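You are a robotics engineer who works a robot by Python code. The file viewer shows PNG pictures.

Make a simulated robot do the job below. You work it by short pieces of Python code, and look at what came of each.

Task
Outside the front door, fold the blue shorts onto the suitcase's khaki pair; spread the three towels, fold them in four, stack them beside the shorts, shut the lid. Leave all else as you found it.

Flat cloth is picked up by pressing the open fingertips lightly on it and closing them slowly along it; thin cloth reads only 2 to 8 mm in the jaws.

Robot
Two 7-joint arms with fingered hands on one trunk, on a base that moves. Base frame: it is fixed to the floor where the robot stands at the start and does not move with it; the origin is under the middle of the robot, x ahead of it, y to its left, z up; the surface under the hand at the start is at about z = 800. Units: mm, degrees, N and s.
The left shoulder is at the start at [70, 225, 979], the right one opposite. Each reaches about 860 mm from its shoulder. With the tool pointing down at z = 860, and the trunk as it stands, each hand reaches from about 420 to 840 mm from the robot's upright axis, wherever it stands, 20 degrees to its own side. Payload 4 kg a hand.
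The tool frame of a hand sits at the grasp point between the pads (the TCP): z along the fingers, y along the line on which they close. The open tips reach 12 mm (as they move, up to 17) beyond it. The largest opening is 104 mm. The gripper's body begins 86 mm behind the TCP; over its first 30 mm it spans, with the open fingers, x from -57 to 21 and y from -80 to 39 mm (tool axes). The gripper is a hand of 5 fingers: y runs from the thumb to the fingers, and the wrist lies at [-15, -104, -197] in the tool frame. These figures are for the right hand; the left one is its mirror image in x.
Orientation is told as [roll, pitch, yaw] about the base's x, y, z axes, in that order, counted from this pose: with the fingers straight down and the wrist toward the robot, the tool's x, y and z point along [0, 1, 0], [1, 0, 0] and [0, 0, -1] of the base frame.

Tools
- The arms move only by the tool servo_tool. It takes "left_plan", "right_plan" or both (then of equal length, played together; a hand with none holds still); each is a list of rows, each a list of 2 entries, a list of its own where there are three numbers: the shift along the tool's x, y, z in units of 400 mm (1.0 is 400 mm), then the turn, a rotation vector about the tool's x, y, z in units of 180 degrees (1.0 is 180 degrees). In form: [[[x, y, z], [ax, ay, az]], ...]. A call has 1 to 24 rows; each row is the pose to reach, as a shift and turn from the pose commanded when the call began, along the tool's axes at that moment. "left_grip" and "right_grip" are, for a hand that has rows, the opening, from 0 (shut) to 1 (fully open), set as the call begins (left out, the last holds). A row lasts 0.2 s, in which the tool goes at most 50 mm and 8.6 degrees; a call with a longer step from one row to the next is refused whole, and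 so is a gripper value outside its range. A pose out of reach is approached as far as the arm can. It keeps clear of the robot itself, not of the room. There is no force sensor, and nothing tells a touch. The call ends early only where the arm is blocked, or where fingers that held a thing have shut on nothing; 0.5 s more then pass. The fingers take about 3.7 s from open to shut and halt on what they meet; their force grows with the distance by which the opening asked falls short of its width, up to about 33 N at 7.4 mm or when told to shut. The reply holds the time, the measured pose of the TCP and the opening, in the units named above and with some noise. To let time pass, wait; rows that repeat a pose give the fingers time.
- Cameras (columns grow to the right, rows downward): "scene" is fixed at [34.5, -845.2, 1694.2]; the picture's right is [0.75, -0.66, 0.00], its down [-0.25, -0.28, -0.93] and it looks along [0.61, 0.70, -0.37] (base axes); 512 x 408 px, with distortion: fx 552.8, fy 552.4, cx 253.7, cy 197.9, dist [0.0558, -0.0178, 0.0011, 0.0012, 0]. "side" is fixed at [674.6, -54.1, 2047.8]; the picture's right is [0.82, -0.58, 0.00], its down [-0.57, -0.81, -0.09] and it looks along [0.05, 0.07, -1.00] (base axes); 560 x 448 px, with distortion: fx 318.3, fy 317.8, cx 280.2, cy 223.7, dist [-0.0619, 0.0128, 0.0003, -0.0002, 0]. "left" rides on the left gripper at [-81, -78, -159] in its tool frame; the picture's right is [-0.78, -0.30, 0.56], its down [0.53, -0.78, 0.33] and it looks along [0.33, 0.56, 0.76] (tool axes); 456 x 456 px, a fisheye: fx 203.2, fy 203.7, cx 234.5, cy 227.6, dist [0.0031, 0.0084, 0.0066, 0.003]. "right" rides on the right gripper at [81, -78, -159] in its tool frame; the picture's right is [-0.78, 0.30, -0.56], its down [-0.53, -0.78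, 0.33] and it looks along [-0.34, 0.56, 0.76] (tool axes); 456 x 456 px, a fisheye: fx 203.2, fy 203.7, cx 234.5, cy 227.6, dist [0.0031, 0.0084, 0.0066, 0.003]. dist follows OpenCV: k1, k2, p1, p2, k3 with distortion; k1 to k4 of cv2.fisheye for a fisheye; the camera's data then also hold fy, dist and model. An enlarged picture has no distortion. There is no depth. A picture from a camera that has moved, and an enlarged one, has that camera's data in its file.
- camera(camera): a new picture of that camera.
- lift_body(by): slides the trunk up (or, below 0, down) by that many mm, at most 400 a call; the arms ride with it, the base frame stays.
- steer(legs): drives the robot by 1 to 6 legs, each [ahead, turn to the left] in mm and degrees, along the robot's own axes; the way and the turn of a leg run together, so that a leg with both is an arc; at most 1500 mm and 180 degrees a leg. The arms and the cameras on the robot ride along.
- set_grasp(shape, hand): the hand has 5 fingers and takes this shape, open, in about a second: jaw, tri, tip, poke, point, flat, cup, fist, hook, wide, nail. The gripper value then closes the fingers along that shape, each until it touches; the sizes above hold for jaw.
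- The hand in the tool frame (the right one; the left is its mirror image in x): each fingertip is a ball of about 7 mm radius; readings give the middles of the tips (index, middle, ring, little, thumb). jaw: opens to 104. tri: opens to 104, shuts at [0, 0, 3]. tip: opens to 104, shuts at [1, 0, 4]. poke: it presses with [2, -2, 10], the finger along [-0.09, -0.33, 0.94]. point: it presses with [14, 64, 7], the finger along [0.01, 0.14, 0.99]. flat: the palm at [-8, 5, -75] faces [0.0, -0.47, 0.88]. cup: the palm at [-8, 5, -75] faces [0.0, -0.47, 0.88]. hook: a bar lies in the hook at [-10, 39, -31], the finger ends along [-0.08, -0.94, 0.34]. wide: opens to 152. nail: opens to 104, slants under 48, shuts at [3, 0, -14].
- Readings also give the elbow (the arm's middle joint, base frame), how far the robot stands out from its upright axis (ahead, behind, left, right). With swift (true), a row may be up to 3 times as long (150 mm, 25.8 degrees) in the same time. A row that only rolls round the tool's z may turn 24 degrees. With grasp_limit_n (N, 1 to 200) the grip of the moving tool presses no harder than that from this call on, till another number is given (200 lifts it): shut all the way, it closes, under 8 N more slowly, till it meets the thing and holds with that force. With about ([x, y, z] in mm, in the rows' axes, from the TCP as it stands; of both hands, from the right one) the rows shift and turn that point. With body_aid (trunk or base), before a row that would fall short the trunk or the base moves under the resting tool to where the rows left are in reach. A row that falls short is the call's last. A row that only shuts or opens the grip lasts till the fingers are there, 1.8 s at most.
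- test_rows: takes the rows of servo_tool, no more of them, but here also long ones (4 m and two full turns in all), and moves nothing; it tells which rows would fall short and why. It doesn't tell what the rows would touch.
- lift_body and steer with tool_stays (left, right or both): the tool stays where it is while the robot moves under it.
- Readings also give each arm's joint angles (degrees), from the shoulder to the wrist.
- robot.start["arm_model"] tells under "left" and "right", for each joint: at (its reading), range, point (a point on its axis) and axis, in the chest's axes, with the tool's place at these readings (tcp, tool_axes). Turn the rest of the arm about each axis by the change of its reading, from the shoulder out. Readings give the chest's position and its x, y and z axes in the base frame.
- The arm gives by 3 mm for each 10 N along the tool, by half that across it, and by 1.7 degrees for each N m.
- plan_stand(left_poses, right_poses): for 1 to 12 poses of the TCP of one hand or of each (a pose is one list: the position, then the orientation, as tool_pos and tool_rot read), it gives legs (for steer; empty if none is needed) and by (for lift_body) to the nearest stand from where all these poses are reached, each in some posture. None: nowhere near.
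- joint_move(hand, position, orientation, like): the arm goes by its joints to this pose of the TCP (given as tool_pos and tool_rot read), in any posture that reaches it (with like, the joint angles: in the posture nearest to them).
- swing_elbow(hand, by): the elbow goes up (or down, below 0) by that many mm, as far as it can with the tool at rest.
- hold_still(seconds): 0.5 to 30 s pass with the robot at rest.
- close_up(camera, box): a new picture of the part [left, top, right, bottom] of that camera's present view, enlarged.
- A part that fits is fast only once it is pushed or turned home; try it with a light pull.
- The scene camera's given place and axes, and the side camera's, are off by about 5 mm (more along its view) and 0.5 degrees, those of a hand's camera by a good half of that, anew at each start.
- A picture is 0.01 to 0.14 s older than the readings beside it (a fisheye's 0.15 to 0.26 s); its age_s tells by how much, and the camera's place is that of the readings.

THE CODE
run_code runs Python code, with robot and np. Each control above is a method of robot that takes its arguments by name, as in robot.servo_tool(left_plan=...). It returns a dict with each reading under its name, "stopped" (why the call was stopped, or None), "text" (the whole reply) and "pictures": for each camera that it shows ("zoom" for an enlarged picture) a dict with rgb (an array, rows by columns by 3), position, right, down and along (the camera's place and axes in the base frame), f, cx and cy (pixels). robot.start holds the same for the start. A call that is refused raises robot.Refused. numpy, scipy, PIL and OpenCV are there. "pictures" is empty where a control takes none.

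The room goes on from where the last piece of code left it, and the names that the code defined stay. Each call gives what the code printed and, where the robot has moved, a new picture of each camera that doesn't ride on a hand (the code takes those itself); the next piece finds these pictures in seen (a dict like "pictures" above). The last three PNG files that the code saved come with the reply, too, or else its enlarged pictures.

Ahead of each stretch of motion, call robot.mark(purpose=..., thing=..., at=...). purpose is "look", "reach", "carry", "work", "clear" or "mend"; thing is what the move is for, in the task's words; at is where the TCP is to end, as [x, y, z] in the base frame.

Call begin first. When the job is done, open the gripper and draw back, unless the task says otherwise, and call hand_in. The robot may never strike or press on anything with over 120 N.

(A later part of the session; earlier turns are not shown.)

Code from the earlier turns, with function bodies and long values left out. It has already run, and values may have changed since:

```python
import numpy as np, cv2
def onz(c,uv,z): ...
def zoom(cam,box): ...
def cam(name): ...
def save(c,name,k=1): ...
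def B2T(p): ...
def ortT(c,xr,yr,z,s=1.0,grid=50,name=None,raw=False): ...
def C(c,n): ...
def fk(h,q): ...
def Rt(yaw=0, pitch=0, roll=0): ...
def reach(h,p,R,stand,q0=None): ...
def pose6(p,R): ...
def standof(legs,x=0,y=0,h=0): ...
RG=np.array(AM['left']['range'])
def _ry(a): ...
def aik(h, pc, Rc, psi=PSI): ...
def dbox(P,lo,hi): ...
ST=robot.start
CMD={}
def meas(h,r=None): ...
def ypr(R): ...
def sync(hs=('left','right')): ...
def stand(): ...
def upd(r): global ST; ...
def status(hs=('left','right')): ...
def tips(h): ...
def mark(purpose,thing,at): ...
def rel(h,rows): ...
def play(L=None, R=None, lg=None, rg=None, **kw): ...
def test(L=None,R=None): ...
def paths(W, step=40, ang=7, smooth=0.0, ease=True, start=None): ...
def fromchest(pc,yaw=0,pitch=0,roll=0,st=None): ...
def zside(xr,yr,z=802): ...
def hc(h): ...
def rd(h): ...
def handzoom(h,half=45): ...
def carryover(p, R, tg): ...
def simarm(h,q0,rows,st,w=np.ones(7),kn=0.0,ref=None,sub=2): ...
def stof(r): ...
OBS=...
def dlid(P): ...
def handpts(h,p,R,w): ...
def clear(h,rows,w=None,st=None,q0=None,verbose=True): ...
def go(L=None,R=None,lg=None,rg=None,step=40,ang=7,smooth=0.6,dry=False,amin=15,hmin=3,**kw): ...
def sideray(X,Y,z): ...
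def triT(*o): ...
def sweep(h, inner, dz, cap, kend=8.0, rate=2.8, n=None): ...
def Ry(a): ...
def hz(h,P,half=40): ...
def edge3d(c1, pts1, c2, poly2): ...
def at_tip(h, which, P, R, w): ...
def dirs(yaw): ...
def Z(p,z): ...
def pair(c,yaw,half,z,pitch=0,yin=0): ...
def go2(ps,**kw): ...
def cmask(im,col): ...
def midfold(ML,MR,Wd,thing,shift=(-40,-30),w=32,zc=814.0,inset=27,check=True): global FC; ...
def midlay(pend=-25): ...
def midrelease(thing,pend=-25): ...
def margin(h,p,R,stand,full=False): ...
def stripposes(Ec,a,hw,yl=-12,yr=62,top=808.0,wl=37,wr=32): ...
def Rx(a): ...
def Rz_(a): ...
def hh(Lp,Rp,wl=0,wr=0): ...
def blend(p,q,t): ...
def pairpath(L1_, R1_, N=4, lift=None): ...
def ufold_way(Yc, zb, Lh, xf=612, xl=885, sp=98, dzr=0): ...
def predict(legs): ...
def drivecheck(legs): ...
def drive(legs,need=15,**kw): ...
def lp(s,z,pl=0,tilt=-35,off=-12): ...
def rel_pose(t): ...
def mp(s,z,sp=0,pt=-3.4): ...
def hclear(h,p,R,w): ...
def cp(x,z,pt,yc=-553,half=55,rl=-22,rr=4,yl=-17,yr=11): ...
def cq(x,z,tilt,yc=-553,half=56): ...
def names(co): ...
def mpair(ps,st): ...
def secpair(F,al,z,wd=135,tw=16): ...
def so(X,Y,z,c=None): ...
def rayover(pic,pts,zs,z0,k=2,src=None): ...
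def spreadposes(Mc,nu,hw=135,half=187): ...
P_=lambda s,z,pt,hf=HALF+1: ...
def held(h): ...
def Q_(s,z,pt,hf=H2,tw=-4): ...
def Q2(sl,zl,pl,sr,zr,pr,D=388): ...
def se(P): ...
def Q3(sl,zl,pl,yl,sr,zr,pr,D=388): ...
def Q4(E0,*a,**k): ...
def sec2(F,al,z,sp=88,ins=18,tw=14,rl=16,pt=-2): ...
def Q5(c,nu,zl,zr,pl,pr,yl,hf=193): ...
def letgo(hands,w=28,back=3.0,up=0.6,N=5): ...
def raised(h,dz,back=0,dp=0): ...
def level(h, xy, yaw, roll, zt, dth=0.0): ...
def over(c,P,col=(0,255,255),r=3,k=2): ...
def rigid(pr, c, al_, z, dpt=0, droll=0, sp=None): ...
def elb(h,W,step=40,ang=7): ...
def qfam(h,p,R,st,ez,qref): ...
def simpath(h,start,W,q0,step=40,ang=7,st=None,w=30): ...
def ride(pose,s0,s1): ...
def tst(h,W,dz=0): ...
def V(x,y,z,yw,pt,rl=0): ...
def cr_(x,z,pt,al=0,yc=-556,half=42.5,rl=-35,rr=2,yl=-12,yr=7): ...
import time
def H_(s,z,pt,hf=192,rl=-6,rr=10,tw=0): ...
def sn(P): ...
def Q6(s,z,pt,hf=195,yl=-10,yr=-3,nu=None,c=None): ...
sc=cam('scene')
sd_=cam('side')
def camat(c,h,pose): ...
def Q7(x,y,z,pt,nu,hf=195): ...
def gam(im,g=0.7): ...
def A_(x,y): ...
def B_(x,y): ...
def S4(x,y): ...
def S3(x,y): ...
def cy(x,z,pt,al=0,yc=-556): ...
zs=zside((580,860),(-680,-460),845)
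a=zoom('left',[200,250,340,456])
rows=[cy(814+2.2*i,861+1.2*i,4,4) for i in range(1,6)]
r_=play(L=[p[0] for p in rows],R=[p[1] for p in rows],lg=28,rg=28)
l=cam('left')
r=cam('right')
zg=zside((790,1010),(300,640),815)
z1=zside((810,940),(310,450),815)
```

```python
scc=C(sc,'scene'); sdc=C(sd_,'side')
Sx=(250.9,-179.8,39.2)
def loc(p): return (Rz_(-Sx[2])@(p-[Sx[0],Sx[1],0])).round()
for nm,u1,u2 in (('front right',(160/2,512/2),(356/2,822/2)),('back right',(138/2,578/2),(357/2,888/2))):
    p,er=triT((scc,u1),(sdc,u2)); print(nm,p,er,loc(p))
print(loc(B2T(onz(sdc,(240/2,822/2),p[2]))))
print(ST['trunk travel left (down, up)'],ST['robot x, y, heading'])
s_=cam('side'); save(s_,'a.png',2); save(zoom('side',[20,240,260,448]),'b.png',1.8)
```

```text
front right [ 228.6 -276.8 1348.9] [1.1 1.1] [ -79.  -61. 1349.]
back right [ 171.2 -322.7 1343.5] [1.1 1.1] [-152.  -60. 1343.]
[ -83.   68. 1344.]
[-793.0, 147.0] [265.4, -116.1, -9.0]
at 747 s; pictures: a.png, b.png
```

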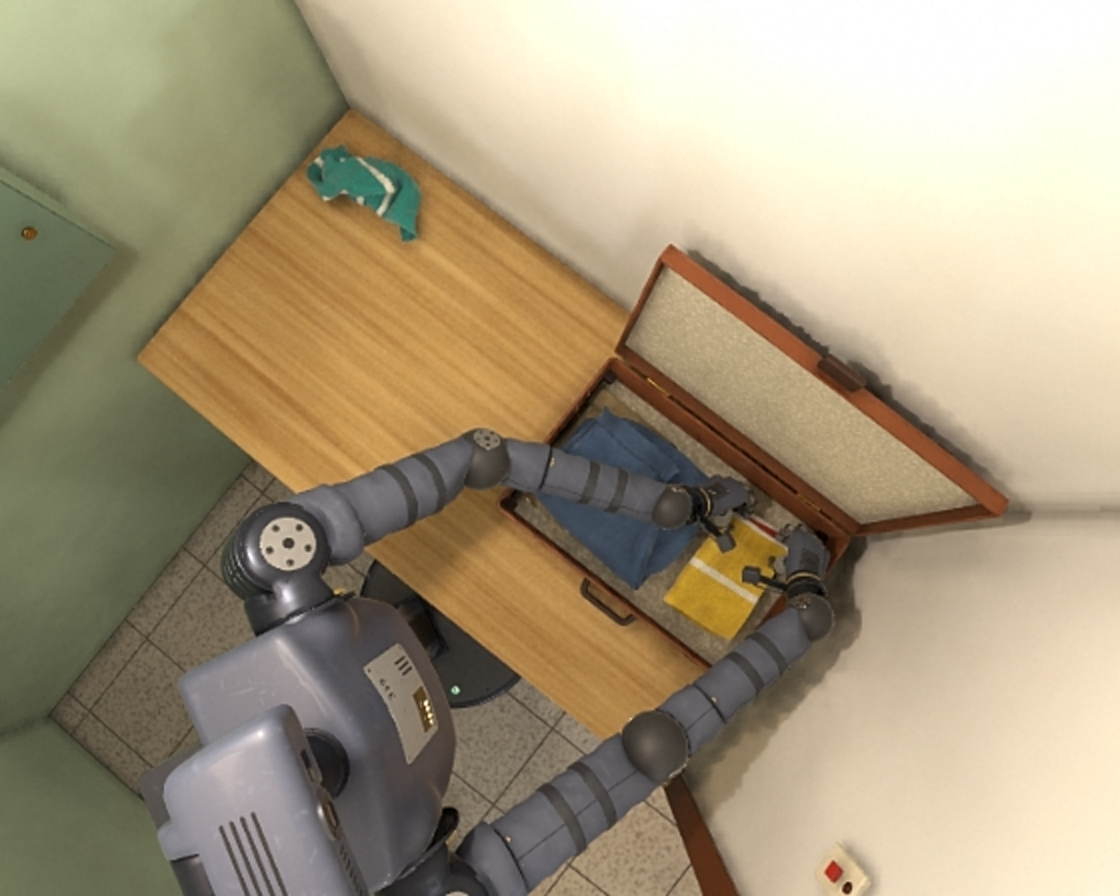

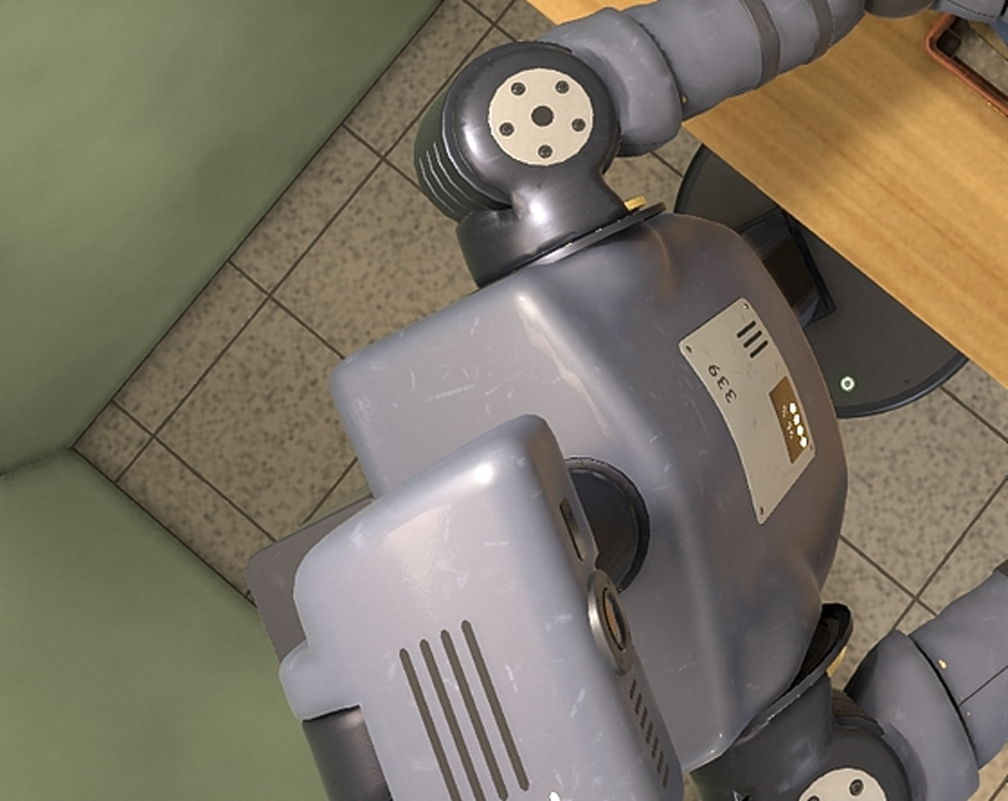

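```python
S0=stand()
for dz in (0,-60,-100,-140):
    for yw,pt_ in ((-40,0),(-25,0),(-40,-10),(-25,-10)):
        m=margin('left',np.array([882,345,812.]),Rt(yw,pt_,0),(S0[0],S0[1],S0[2],S0[3]+dz),True); print(dz,yw,pt_,m)
```

```text
0 -40 0 (-99, None)
0 -25 0 (-99, None)
0 -40 -10 (-99, None)
0 -25 -10 (-99, None)
-60 -40 0 (-99, None)
-60 -25 0 (7.0, {'q': [36.0, 46.0, 80.0, 31.0, 9.0, -77.0, -85.0], 'psi': -30, 'ok': [-30.0, 120.0], 'E': [602.0, 165.0, 1066.0], 'd': 627, 'cm': 277, 'rm': 154})
-60 -40 -10 (-99, None)
-60 -25 -10 (7.7, {'q': [31.0, 46.0, 85.0, 33.0, 20.0, -78.0, -91.0], 'psi': -30, 'ok': [-30.0, 150.0], 'E': [588.0, 169.0, 1053.0], 'd': 626, 'cm': 274, 'rm': 133})
-100 -40 0 (0.6, {'q': [43.0, 57.0, 73.0, 15.0, 8.0, -81.0, -96.0], 'psi': -30, 'ok': None, 'E': [606.0, 202.0, 1083.0], 'd': 640, 'cm': 312, 'rm': 154})
-100 -25 0 (13.7, {'q': [37.0, 44.0, 78.0, 41.0, 8.0, -85.0, -82.0], 'psi': -30, 'ok': [-30.0, 125.0], 'E': [609.0, 153.0, 1024.0], 'd': 614, 'cm': 270, 'rm': 154})
-100 -40 -10 (-99, None)
-100 -25 -10 (15.2, {'q': [33.0, 43.0, 83.0, 43.0, 19.0, -85.0, -86.0], 'psi': -30, 'ok': [-30.0, 150.0], 'E': [596.0, 156.0, 1010.0], 'd': 611, 'cm': 266, 'rm': 133})
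-140 -40 0 (6.0, {'q': [44.0, 53.0, 72.0, 30.0, 8.0, -91.0, -92.0], 'psi': -30, 'ok': [-30.0, 120.0], 'E': [616.0, 183.0, 1029.0], 'd': 629, 'cm': 300, 'rm': 154})
-140 -25 0 (19.3, {'q': [40.0, 44.0, 75.0, 47.0, 7.0, -91.0, -79.0], 'psi': -30, 'ok': [-30.0, 125.0], 'E': [616.0, 148.0, 989.0], 'd': 602, 'cm': 269, 'rm': 134})
-140 -40 -10 (4.2, {'q': [39.0, 55.0, 78.0, 26.0, 18.0, -91.0, -96.0], 'psi': -30, 'ok': [-30.0, 110.0], 'E': [601.0, 198.0, 1027.0], 'd': 633, 'cm': 307, 'rm': 133})
-140 -25 -10 (21.5, {'q': [35.0, 43.0, 81.0, 49.0, 18.0, -91.0, -83.0], 'psi': -30, 'ok': [-30.0, 115.0], 'E': [603.0, 151.0, 974.0], 'd': 598, 'cm': 265, 'rm': 119})
at 747 s; pictures: none, as the robot has not moved
```

```python
sync()
Lw=[raised('left',60,3),V(790,-440,1010,-12,0,-25),V(760,-150,1090,-20,-4,-10),V(800,200,1090,-28,-4,0)]
Rw=[raised('right',60,3),V(770,-585,1000,6,-6,3),V(620,-560,1130,-10,-18,8)]
go(L=Lw,R=Rw,dry=True); elb('right',Rw); elb('left',Lw)
Rw2=[raised('right',55,10,-6),V(740,-580,980,6,-20,3),V(620,-550,1130,-10,-28,8)]
go(R=Rw2,dry=True); elb('right',Rw2)
```

```text
Traceback (most recent call last):
  File "code323", line 4, in <module>
    go(L=Lw,R=Rw,dry=True); elb('right',Rw); elb('left',Lw)
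    ~~^^^^^^^^^^^^^^^^^^^^
  File "code33", line 28, in go
    W={h:w for h,w in (('left',L),('right',R)) if w}; o=paths(W,step,ang,smooth); ok=True
                                                        ~~~~~^^^^^^^^^^^^^^^^^^^
  File "code16", line 64, in paths
    dur.append(max(1e-3,max(max(np.linalg.norm(k[i+1][0]-k[i][0])/st[i],np.degrees(Rot.from_matrix(k[i][1].T@k[i+1][1]).magnitude())/ang) for k in K.values())))
                        ~~~^^^^^^^^^^^^^^^^^^^^^^^^^^^^^^^^^^^^^^^^^^^^^^^^^^^^^^^^^^^^^^^^^^^^^^^^^^^^^^^^^^^^^^^^^^^^^^^^^^^^^^^^^^^^^^^^^^^^^^^^^^^^^^^^^^^
  File "code16", line 64, in <genexpr>
    dur.append(max(1e-3,max(max(np.linalg.norm(k[i+1][0]-k[i][0])/st[i],np.degrees(Rot.from_matrix(k[i][1].T@k[i+1][1]).magnitude())/ang) for k in K.values())))
                                               ~^^^^^
IndexError: list index out of range
at 747 s; pictures: none, as the robot has not moved
```

```python
for Rw in ([raised('right',60,3),V(770,-585,1000,6,-6,3),V(680,-570,1080,-2,-12,5),V(620,-560,1150,-10,-18,8)],
           [raised('right',55,10,-6),V(750,-580,980,6,-18,3),V(680,-560,1060,-2,-26,5),V(620,-550,1150,-10,-32,8)]):
    go(L=Lw,R=Rw,dry=True); elb('right',Rw)
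elb('left',Lw)
```

```text
left arm clearance (114, 'cleft', 0) hand (26, 'back', 0) joint margin 11 j 4 end elbow [410.0, 311.0, 1374.0]
right arm clearance (50, 'wallR', 0) hand (22, 'back', 0) joint margin 14 j 4 end elbow [263.0, -642.0, 1067.0]
ok 22 rows
right arm clearance (50, 'wallR', 0) hand (21, 'back', 0) joint margin 14 j 4 end elbow [263.0, -642.0, 1068.0]
[[448.0, -554.0, 1143.0], [372.0, -601.0, 1093.0], [304.0, -626.0, 1069.0], [266.0, -640.0, 1067.0]]
[ 31.  32. -12. 130.  40. -88.  26.]
left arm clearance (114, 'cleft', 0) hand (26, 'back', 0) joint margin 11 j 4 end elbow [410.0, 311.0, 1374.0]
right arm clearance (47, 'wallR', 1) hand (25, 'back', 0) joint margin 8 j 4 end elbow [223.0, -601.0, 1026.0]
ok 22 rows
right arm clearance (47, 'wallR', 1) hand (25, 'back', 0) joint margin 8 j 4 end elbow [222.0, -603.0, 1027.0]
[[435.0, -560.0, 1129.0], [319.0, -600.0, 1056.0], [245.0, -601.0, 1029.0], [222.0, -602.0, 1026.0]]
[ 18.  28.  -7. 136.  31. -73.  20.]
left arm clearance (114, 'cleft', 0) hand (26, 'back', 0) joint margin 11 j 4 end elbow [410.0, 311.0, 1374.0]
[[622.0, -90.0, 1088.0], [653.0, -37.0, 1114.0], [664.0, 50.0, 1139.0], [643.0, 152.0, 1180.0], [580.0, 250.0, 1253.0], [490.0, 299.0, 1347.0], [435.0, 302.0, 1397.0], [410.0, 311.0, 1374.0]]
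[ 57. 117. -76. 104. 120. -33. -28.]
at 747 s; pictures: scene, side
```

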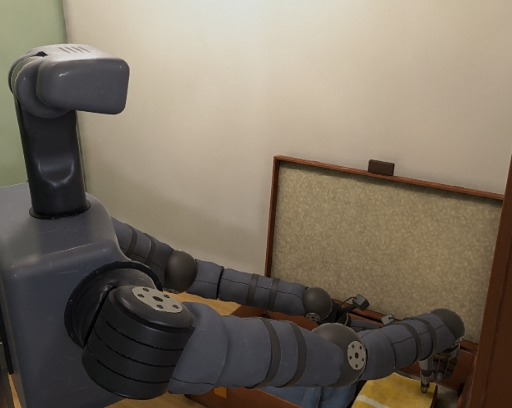

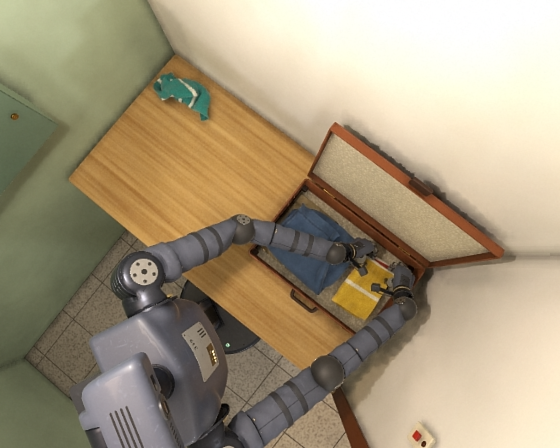

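```python
Rw=[raised('right',55,10,-6),V(750,-580,980,6,-18,3)]
Lw=[raised('left',60,6,-4),V(800,-430,1000,-12,-6,-25)]
mark('clear','yellow towel: draw back',Rw[-1][0])
go(L=Lw,R=Rw,step=30); status()
zs=zside((550,920),(-700,-440),850); ortT(zs,(560,920),(-700,-430),848,s=2.4,name='b.png')
l=cam('left'); r=cam('right'); save(np.hstack([l['rgb'],r['rgb']]),'c.png',1.6)
```

```text
left arm clearance (110, 'cleft', 0) hand (26, 'back', 0) joint margin 31 j 2 end elbow [654.0, -6.0, 1113.0]
right arm clearance (47, 'wallR', 1) hand (21, 'back', 0) joint margin 28 j 2 end elbow [297.0, -600.0, 1045.0]
t 749.4 stand [221.8, -183.5, -25.0, 1298.5]
  left [800.6, -430.2, 1001.0] [-12.0, -5.7, -25.2] err [0.6, -0.2, 1.0] w 27.6 elbow [655.0, -6.0, 1115.0] q [52, 24, -62, 95, 20, -67, 84]
  right [750.5, -579.8, 980.5] [6.2, -17.6, 3.0] err [0.5, 0.2, 0.5] w 29.4 elbow [298.0, -600.0, 1046.0] q [31, 23, -24, 90, 44, -56, -9]
at 749 s; pictures: scene, side, b.png, c.png
```

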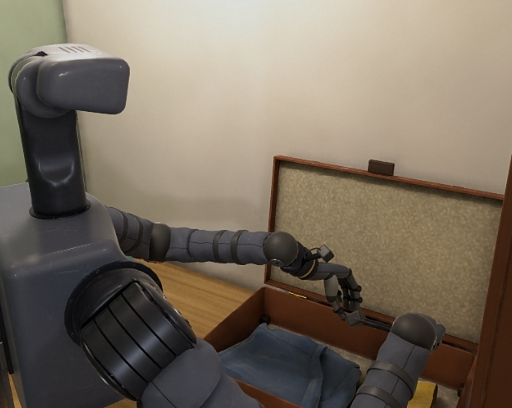

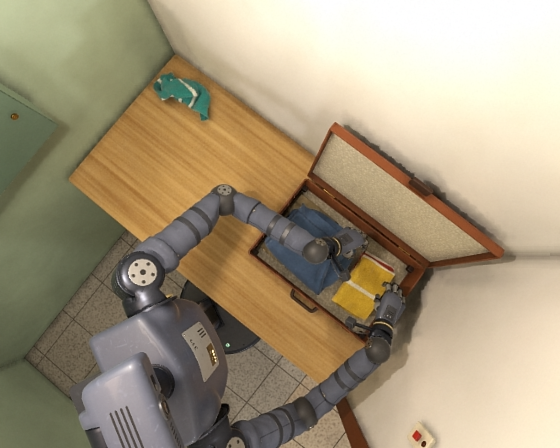

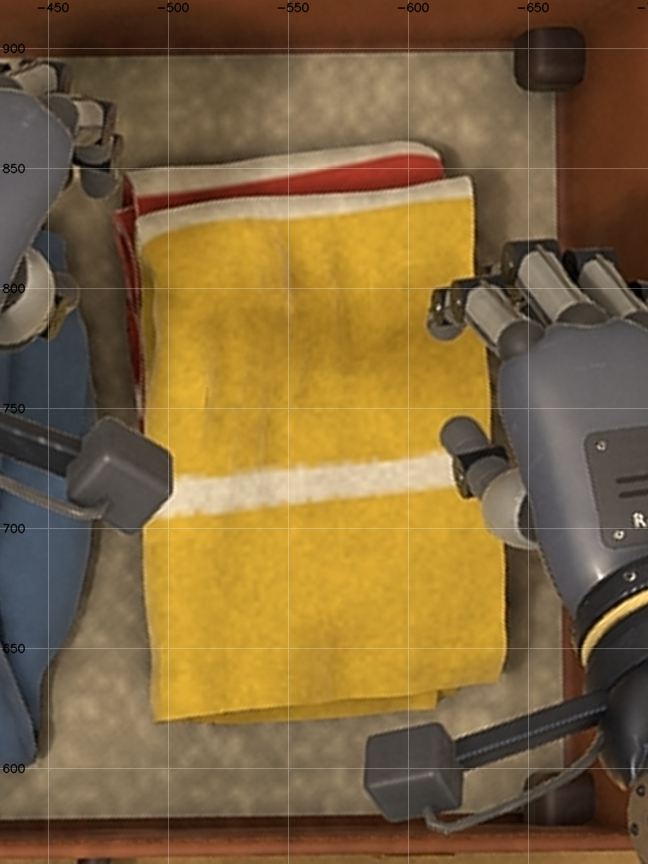

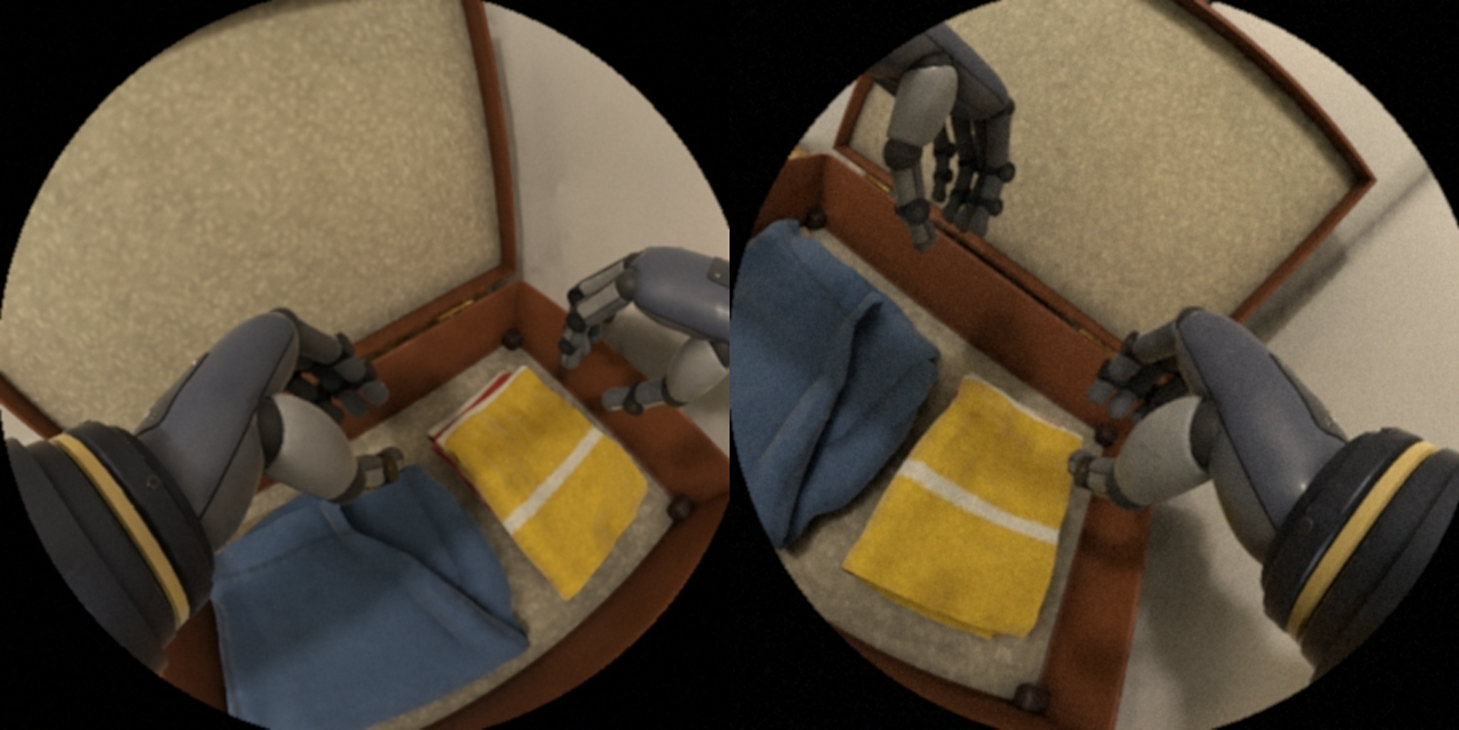

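```python
S0=stand(); S1=(S0[0],S0[1],S0[2],S0[3]-150)
Rw=[V(690,-560,1060,-2,-24,5),V(640,-550,1150,-8,-30,8)]
for Lw in ([V(820,-150,1060,-14,-14,-10),V(830,250,1080,-28,-10,0)],[V(820,-150,1060,0,-25,-5),V(830,250,1080,-24,-20,0)]):
    go(L=Lw,R=Rw,lg=44,dry=True)
    o=paths({'left':Lw},40,7,0.6)['left']; _,_,sim=clear('left',o,verbose=False)
    p0=(Lw[-1][0]-[0,0,150],Lw[-1][1]); G_=V(882,345,812,-32,0,0)
    rows=[(p0[0]*(1-t)+G_[0]*t,Rt(*(np.array(ypr(p0[1]))*(1-t)+np.array([-32,0,0])*t))) for t in np.linspace(0.1,1,10)]
    _,_,s2_=clear('left',rows,st=S1,q0=sim[-1][0]); print(sim[-1][0].round(),s2_[-1][0].round())
o=paths({'right':Rw},40,7,0.6)['right']; _,_,sim=clear('right',o,verbose=False)
clear('right',[(Rw[-1][0]-[0,0,150],Rw[-1][1])],st=S1,q0=sim[-1][0]);
```

```text
left arm clearance (173, 'cleft', 0) hand (76, 'lid', 0) joint margin 16 j 2 end elbow [543.0, 209.0, 1486.0]
right arm clearance (70, 'wallR', 0) hand (92, 'wallR', 0) joint margin 13 j 4 end elbow [246.0, -607.0, 1034.0]
ok 19 rows
left arm clearance (163, 'wallB', 9) hand (35, 'table', 9) joint margin 0 j 1 end elbow [609.0, 228.0, 1175.0]
[-14. 129. -60.  91.  60.  41.  57.] [-66. 110. -17.  42.  42.  55.  77.]
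left arm clearance (157, 'box', 18) hand (77, 'lid', 0) joint margin 10 j 4 end elbow [405.0, 314.0, 1364.0]
right arm clearance (70, 'wallR', 0) hand (92, 'wallR', 0) joint margin 13 j 4 end elbow [246.0, -607.0, 1034.0]
ok 19 rows
left arm clearance (152, 'box', 2) hand (35, 'table', 9) joint margin 32 j 2 end elbow [549.0, 274.0, 1125.0]
[ 60. 117. -89.  95. -12.  21. 102.] [ 51.  86. -85.  42. -25.  52. 102.]
right arm clearance (63, 'table', 0) hand (83, 'front', 0) joint margin 13 j 4 end elbow [245.0, -608.0, 884.0]
at 749 s; pictures: scene, side
```

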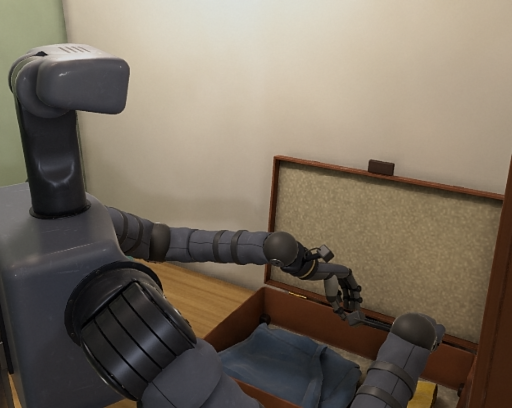

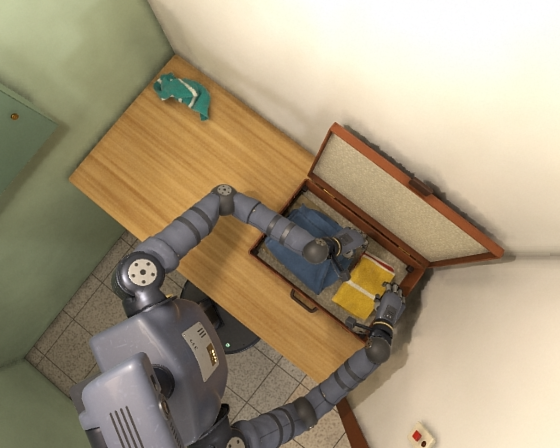

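```python
mark('reach','green towel: its free corner',np.array([830,250,930.]))
go(L=Lw,R=Rw,lg=44,rg=60); status()
upd(robot.lift_body(by=-150)); sync(); status()
l=cam('left'); save(l,'c.png',2)
hl=hz('left',np.array([880,355,815.]),45); save(gam(hl['rgb']),'a.png',1.8)
zs=zside((810,960),(300,450),815); save(zs,'b.png',1.8)
```

```text
left arm clearance (157, 'box', 18) hand (77, 'lid', 0) joint margin 10 j 4 end elbow [405.0, 314.0, 1364.0]
right arm clearance (70, 'wallR', 0) hand (92, 'wallR', 0) joint margin 13 j 4 end elbow [246.0, -607.0, 1034.0]
t 754.3 stand [221.8, -183.2, -25.0, 1297.8]
  left [830.6, 249.5, 1079.4] [-23.8, -20.0, -0.2] err [0.6, -0.5, -0.6] w 43.1 elbow [410.0, 312.0, 1371.0] q [56, 117, -87, 95, -6, 21, 97]
  right [641.7, -550.2, 1151.1] [-7.7, -29.5, 8.0] err [1.7, -0.2, 1.1] w 59.2 elbow [248.0, -611.0, 1037.0] q [24, 28, -10, 131, 34, -75, 19]
t 756.8 stand [221.3, -183.3, -25.0, 1148.2]
  left [829.9, 250.2, 930.1] [-23.8, -20.0, -0.1] err [0.0, 0.0, 0.0] w 43.1 elbow [409.0, 312.0, 1220.0] q [57, 117, -88, 95, -7, 21, 98]
  right [641.2, -550.1, 1002.1] [-7.7, -29.6, 8.0] err [0.0, 0.0, 0.0] w 59.2 elbow [250.0, -609.0, 886.0] q [24, 27, -10, 131, 34, -75, 18]
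at 757 s; pictures: scene, side, c.png, a.png, b.png
```

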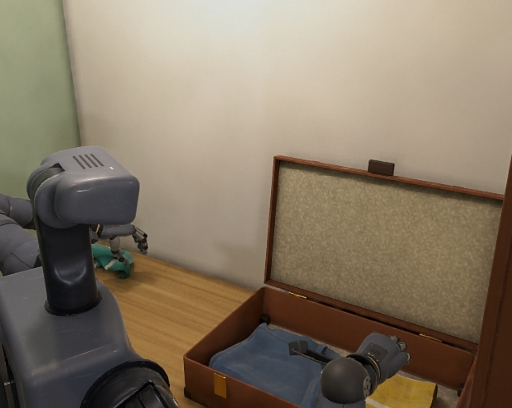

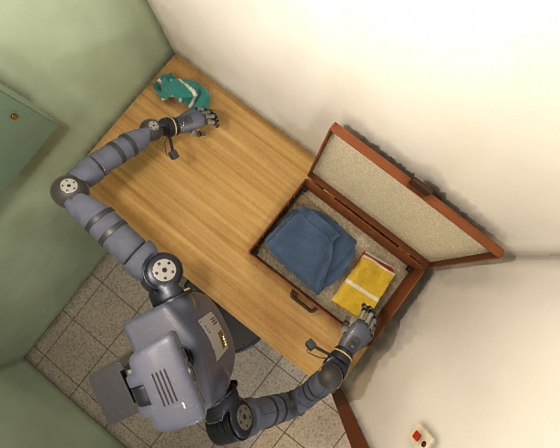

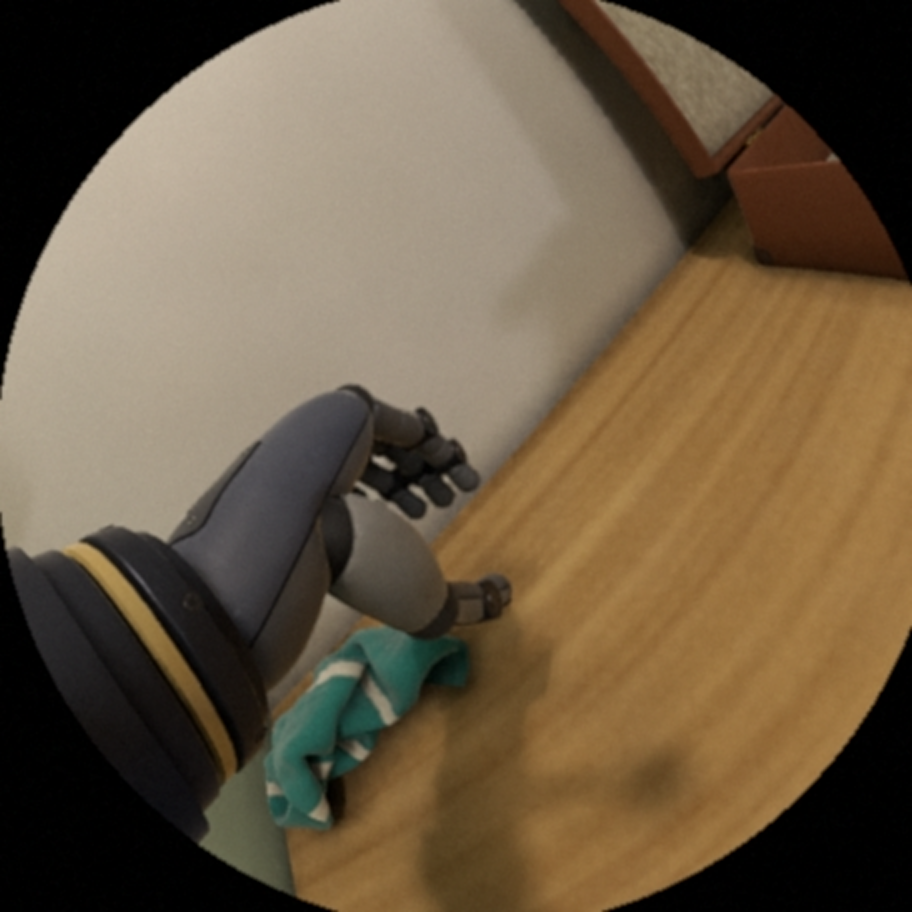

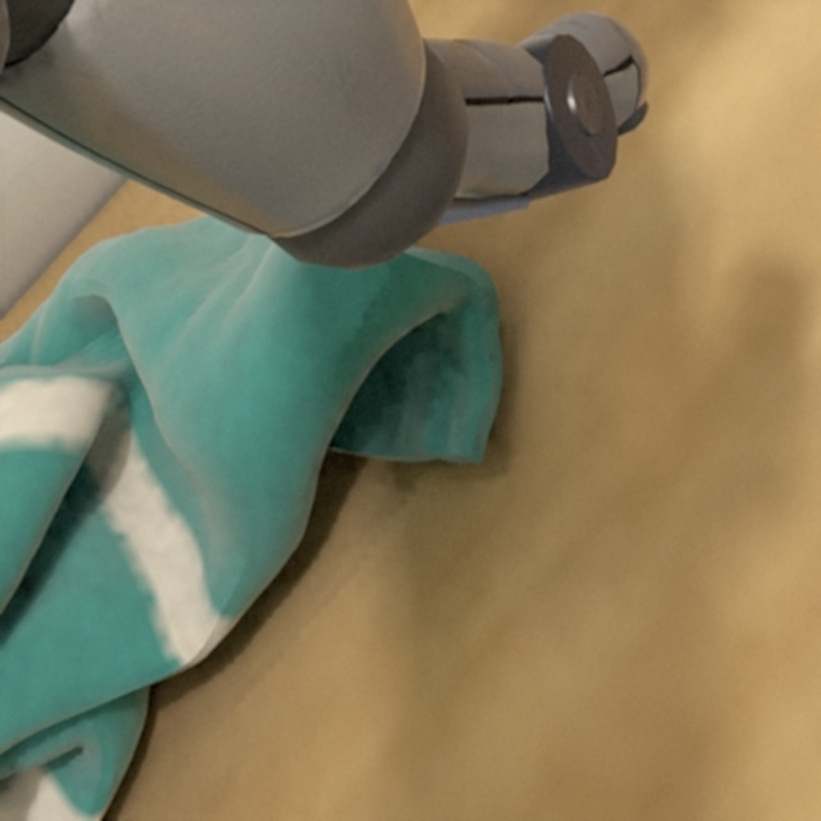

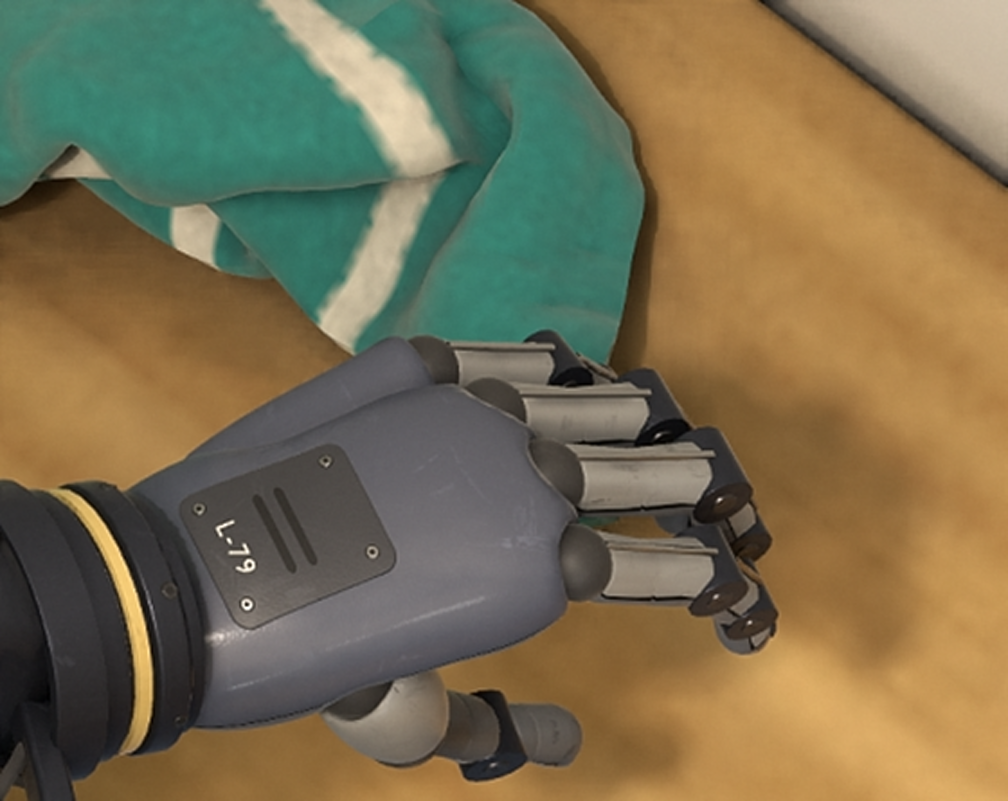

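```python
sg=C(zoom('scene',[100,245,145,285]),'scene'); save(gam(sg['rgb']),'a.png',1.8)
k=1.8
eh=np.array([(482,463),(494,420),(502,375),(500,330),(492,285),(470,296),(440,315),(400,340),(365,385),(335,435),(318,480),(300,540),(260,595),(220,640)])/k
es=np.array([(548,540),(600,538),(640,526),(676,516),(680,497),(662,500),(640,478),(600,448),(540,412),(490,392),(440,372),(380,330),(338,298)])/k
def dens(e_,m=30): return np.vstack([np.linspace(e_[i],e_[i+1],m,endpoint=False) for i in range(len(e_)-1)])
ES=dens(es)
for u in eh:
    res=[(triT((hl,u),(z1,v)),j) for j,v in enumerate(ES)]
    er=np.array([x[0][1].max() for x in res]); loc_=[j for j in range(len(er)) if er[j]<2.5 and er[j]<=er[max(0,j-8):j+9].min()]
    print((u*k).round(),[ (res[j][0][0].round().tolist(),round(j/30,1)) for j in loc_])
```

```text
[482. 463.] [([856.0, 356.0, 808.0], 0.0), ([892.0, 383.0, 757.0], 6.8), ([892.0, 384.0, 757.0], 6.9)]
[494. 420.] [([860.0, 350.0, 809.0], 0.5), ([861.0, 350.0, 808.0], 0.6), ([861.0, 350.0, 808.0], 0.6), ([891.0, 370.0, 767.0], 6.2), ([890.0, 370.0, 768.0], 6.2), ([890.0, 371.0, 768.0], 6.3)]
[502. 375.] [([867.0, 345.0, 807.0], 1.3), ([887.0, 357.0, 781.0], 5.5)]
[500. 330.] [([873.0, 339.0, 811.0], 2.0), ([873.0, 339.0, 810.0], 2.1), ([885.0, 346.0, 796.0], 4.8), ([884.0, 346.0, 796.0], 4.8), ([884.0, 346.0, 796.0], 4.9), ([884.0, 346.0, 796.0], 4.9)]
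[492. 285.] [([875.0, 332.0, 820.0], 2.6), ([875.0, 332.0, 819.0], 2.6), ([876.0, 332.0, 819.0], 2.6), ([884.0, 336.0, 809.0], 3.7), ([884.0, 336.0, 809.0], 3.8), ([884.0, 336.0, 809.0], 3.8), ([884.0, 337.0, 809.0], 3.8), ([884.0, 337.0, 809.0], 3.9), ([884.0, 337.0, 808.0], 3.9)]
[470. 296.] [([864.0, 330.0, 836.0], 1.5), ([864.0, 330.0, 836.0], 1.6), ([864.0, 330.0, 835.0], 1.6), ([880.0, 339.0, 816.0], 5.3), ([880.0, 339.0, 816.0], 5.3)]
[440. 315.] [([853.0, 330.0, 852.0], 0.6), ([853.0, 330.0, 851.0], 0.6), ([880.0, 346.0, 820.0], 6.2)]
[400. 340.] [([846.0, 332.0, 862.0], 0.0), ([879.0, 354.0, 825.0], 7.1)]
[365. 385.] [([877.0, 365.0, 826.0], 7.7)]
[335. 435.] [([875.0, 377.0, 825.0], 8.5)]
[318. 480.] [([873.0, 386.0, 821.0], 9.1)]
[300. 540.] [([872.0, 400.0, 814.0], 9.9)]
[260. 595.] [([871.0, 414.0, 813.0], 10.6), ([871.0, 414.0, 813.0], 10.7)]
[220. 640.] [([870.0, 426.0, 814.0], 11.4)]
at 757 s; pictures: a.png
```

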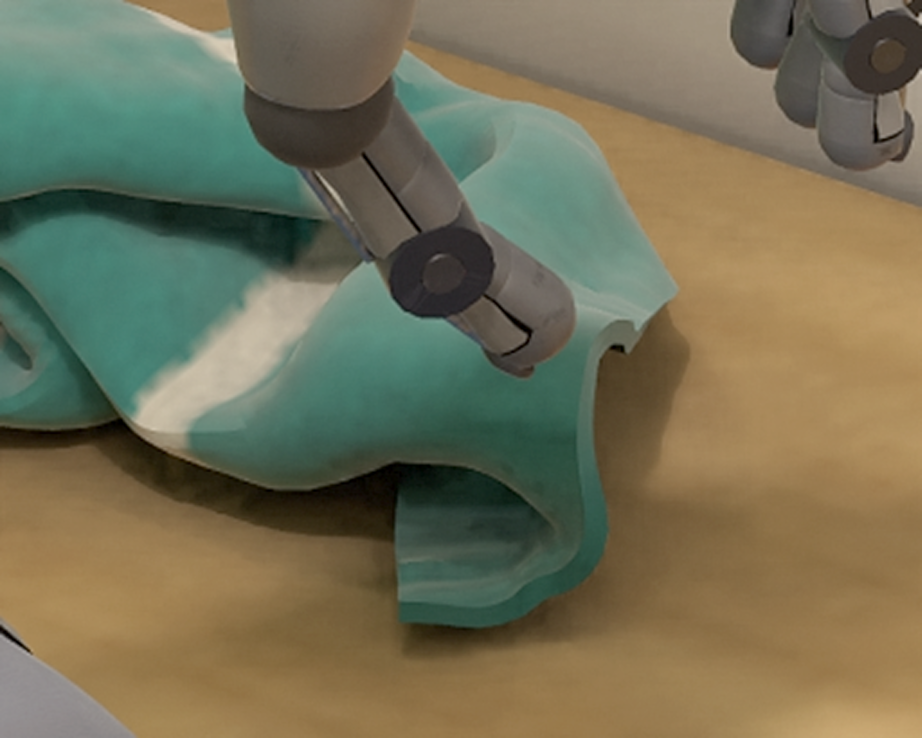

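```python
G_=level('left',(882,349),-32,0,809.0,dth=-3.0)
W=[V(866,325,890,-30,-6,0),(G_[0]+[0,0,40],G_[1]),G_]
if go(L=W,step=[30,24,14],hmin=-20,dry=True):
    mark('reach','green towel: its free corner',G_[0])
    go(L=W,step=[30,24,14],hmin=-20); status(); print(tips('left').round(1))
    hl=hz('left',np.array([880,350,815.]),45); sg=C(zoom('scene',[100,245,155,290]),'scene')
    save(gam(hl['rgb']),'a.png',1.6); save(gam(sg['rgb']),'b.png',1.6)
```

```text
left pitch 2.1 tcp z 814.2 tips z [809.8 809.  813.7 826.3 812. ]
left arm clearance (152, 'box', 1) hand (37, 'table', 8) joint margin 32 j 2 end elbow [550.0, 273.0, 1117.0]
ok 9 rows
left arm clearance (152, 'box', 1) hand (37, 'table', 8) joint margin 32 j 2 end elbow [550.0, 273.0, 1117.0]
t 759.0 stand [221.7, -183.3, -25.0, 1148.2]
  left [882.2, 348.7, 813.9] [-32.1, 2.1, 0.0] err [0.2, -0.3, -0.3] w 43.1 elbow [550.0, 273.0, 1116.0] q [35, 85, -62, 40, -35, 55, 106]
  right [641.4, -550.0, 1001.3] [-7.7, -29.5, 8.0] err [0.2, 0.0, -0.8] w 59.2 elbow [250.0, -608.0, 886.0] q [23, 27, -10, 131, 34, -75, 18]
[[903.8 327.8 809.5]
 [911.  343.3 808.7]
 [921.9 355.5 813.4]
 [932.4 367.7 826. ]
 [856.2 364.3 811.7]]
at 759 s; pictures: scene, side, a.png, b.png
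```

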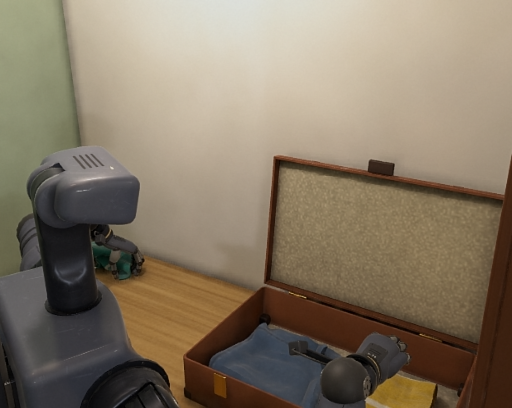

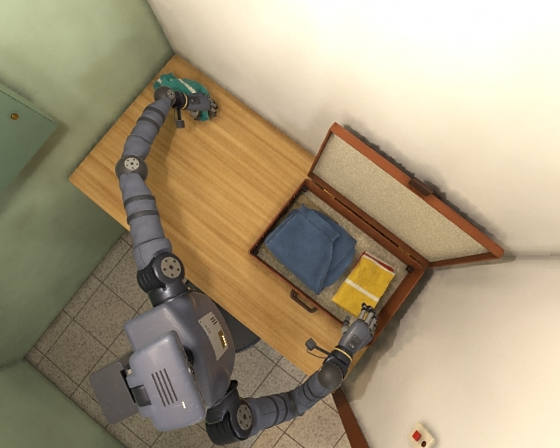

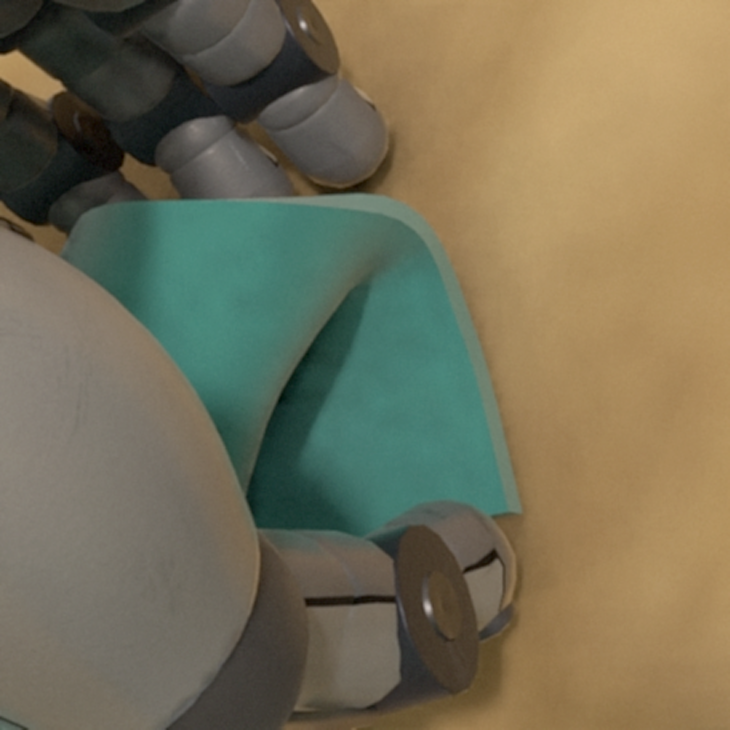

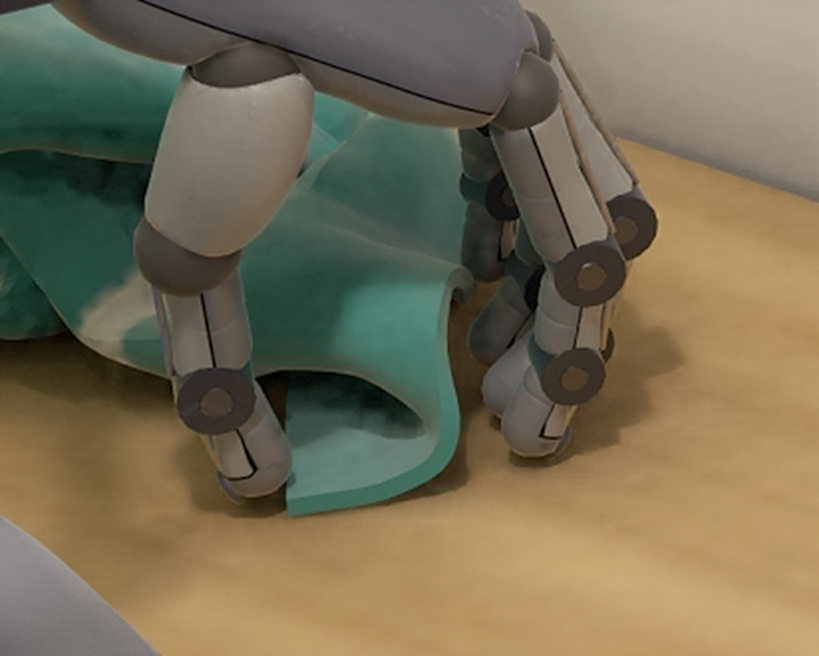

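```python
p,R=CMD['left']; d=R[:,0].copy(); d[2]=0
mark('work','green towel: pinch the corner',p+5*d)
rows=[(p+5*d*min(1,i/2),R) for i in range(1,7)]
r_=play(L=rows,lg=0); time.sleep(1.2); status(); print(held('left'))
hl=hz('left',np.array([880,350,815.]),45); sg=C(zoom('scene',[100,245,155,290]),'scene')
save(gam(hl['rgb']),'a.png',1.6); save(gam(sg['rgb']),'b.png',1.6)
```

```text
t 760.7 stand [221.5, -183.5, -25.0, 1148.3]
  left [884.1, 352.6, 813.8] [-32.1, 2.1, 0.0] err [-0.5, -0.7, -0.4] w 0.0 elbow [554.0, 270.0, 1111.0] q [36, 84, -62, 37, -36, 56, 105]
  right [641.3, -550.1, 1001.2] [-7.7, -29.5, 8.0] err [0.1, -0.0, -0.9] w 59.2 elbow [249.0, -608.0, 886.0] q [23, 27, -10, 131, 34, -75, 18]
(20.2, -12.6)
at 762 s; pictures: scene, side, a.png, b.png
```

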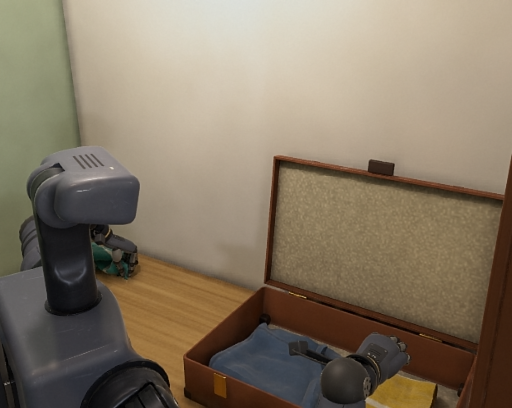

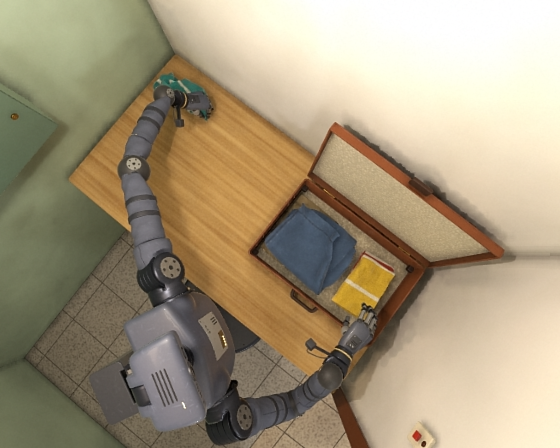

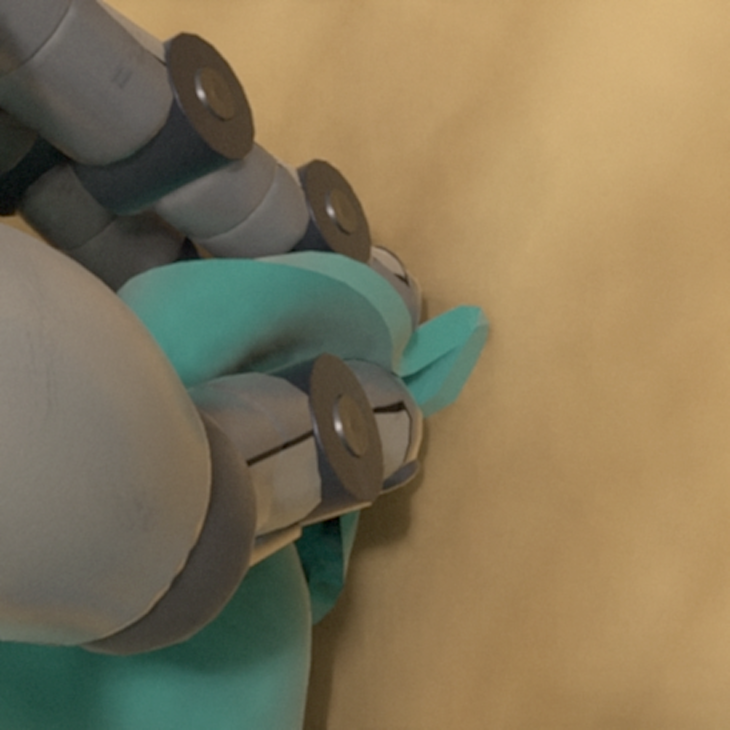

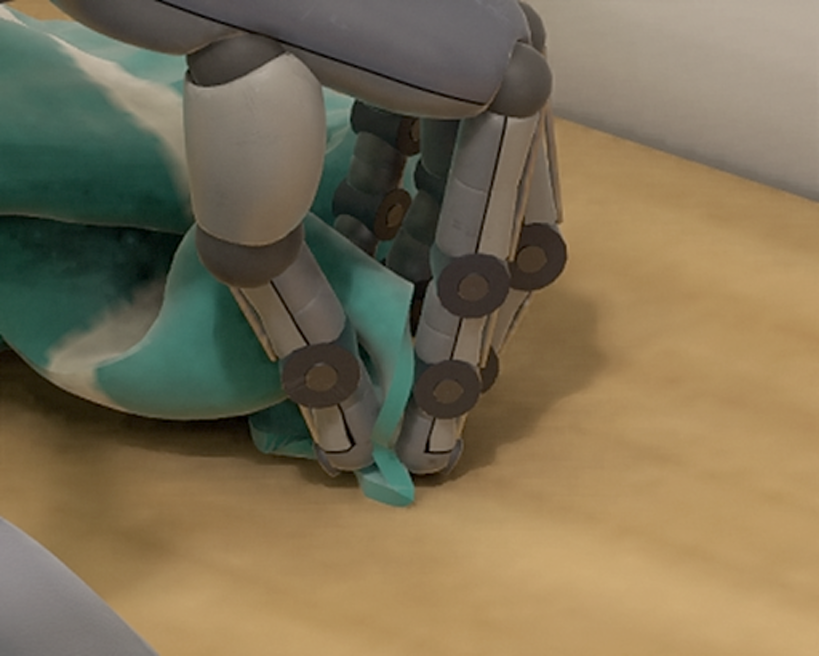

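```python
S0=stand(); S1=(S0[0],S0[1],S0[2],S0[3]+150)
def predict_from(s,legs):
    X,Y,hd,zc=s
    for a_,t in legs:
        tr=np.radians(t); hr_=np.radians(hd)
        if abs(tr)<1e-6: X+=a_*np.cos(hr_); Y+=a_*np.sin(hr_)
        else: X+=a_/tr*(np.sin(hr_+tr)-np.sin(hr_)); Y-=a_/tr*(np.cos(hr_+tr)-np.cos(hr_))
        hd+=t
    return (X,Y,hd,zc)
def simturn(h,pose,q,s0,leg,N=13):
    out=[]
    for f in np.linspace(0,1,N+1)[1:]:
        s=predict_from(s0,[[leg[0]*f,leg[1]*f]]); a,b,sim=clear(h,[pose],st=s,q0=q,verbose=False); q=sim[-1][0]
        out.append((a,round(np.minimum(q-RG[:,0],RG[:,1]-q).min())))
    print('  turn',out,q.round(),sim[-1][2].round()); return q,s
for last in (V(790,200,1000,10,-30,-20),V(800,180,1000,15,-40,-30),V(780,170,1000,20,-25,-15)):
    W=[V(870,335,880,-28,-2,-3),V(830,270,950,-10,-15,-10),last]
    o=paths({'left':W},30,7,0.6)['left']; _,_,sim=clear('left',o); q=sim[-1][0]
    q,s=simturn('left',(last[0]+[0,0,150],last[1]),q,S1,[30,65])
    simpath('left',(last[0]+[0,0,150],last[1]),[V(715,200,1335,35,-60,-40)],q,st=s,w=0)
```

```text
left arm clearance (154, 'box', 4) hand (51, 'table', 0) joint margin 15 j 2 end elbow [314.0, 308.0, 1214.0]
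  turn [(155, 21), (141, 21), (129, 23), (118, 24), (109, 26), (107, 29), (111, 32), (118, 35), (126, 39), (134, 43), (144, 47), (154, 51), (166, 47)] [ 66.  24. -63.  88.  53. -36.  33.] [ 302.  312. 1183.]
left arm clearance (161, 'box', 1) hand (224, 'wallB', 0) joint margin 29 j 4 end elbow [264.0, 297.0, 1123.0]
   elbows [[293, 315, 1179], [262, 302, 1129]] q [52, 26, -39, 115, 16, -37, 56]
left arm clearance (154, 'box', 4) hand (51, 'table', 0) joint margin 12 j 2 end elbow [292.0, 306.0, 1099.0]
  turn [(156, 20), (142, 21), (130, 21), (119, 10), (109, 0), (110, 0), (114, 4), (120, 8), (126, 6), (133, 4), (141, 2), (149, 0), (158, 0)] [ 100.   22. -121.   88.  -45.  -22.  172.] [ 325.  320. 1343.]
left arm clearance (146, 'box', 6) hand (216, 'wallB', 0) joint margin 1 j 7 end elbow [230.0, 332.0, 1430.0]
   elbows [[317, 322, 1354], [253, 332, 1415]] q [121, 36, -124, 115, -28, -47, 158]
left arm clearance (154, 'box', 4) hand (51, 'table', 0) joint margin 9 j 4 end elbow [359.0, 289.0, 1290.0]
  turn [(172, 10), (154, 11), (135, 12), (118, 14), (116, 17), (126, 20), (138, 23), (148, 27), (159, 30), (169, 34), (180, 39), (190, 43), (201, 39)] [ 60.  16. -55.  96.  28. -61.  48.] [ 331.  277. 1149.]
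left arm clearance (182, 'box', 4) hand (228, 'wallB', 0) joint margin 29 j 4 end elbow [265.0, 296.0, 1121.0]
   elbows [[322, 281, 1146], [272, 297, 1129]] q [51, 25, -38, 115, 16, -37, 55]
at 762 s; pictures: none, as the robot has not moved
```

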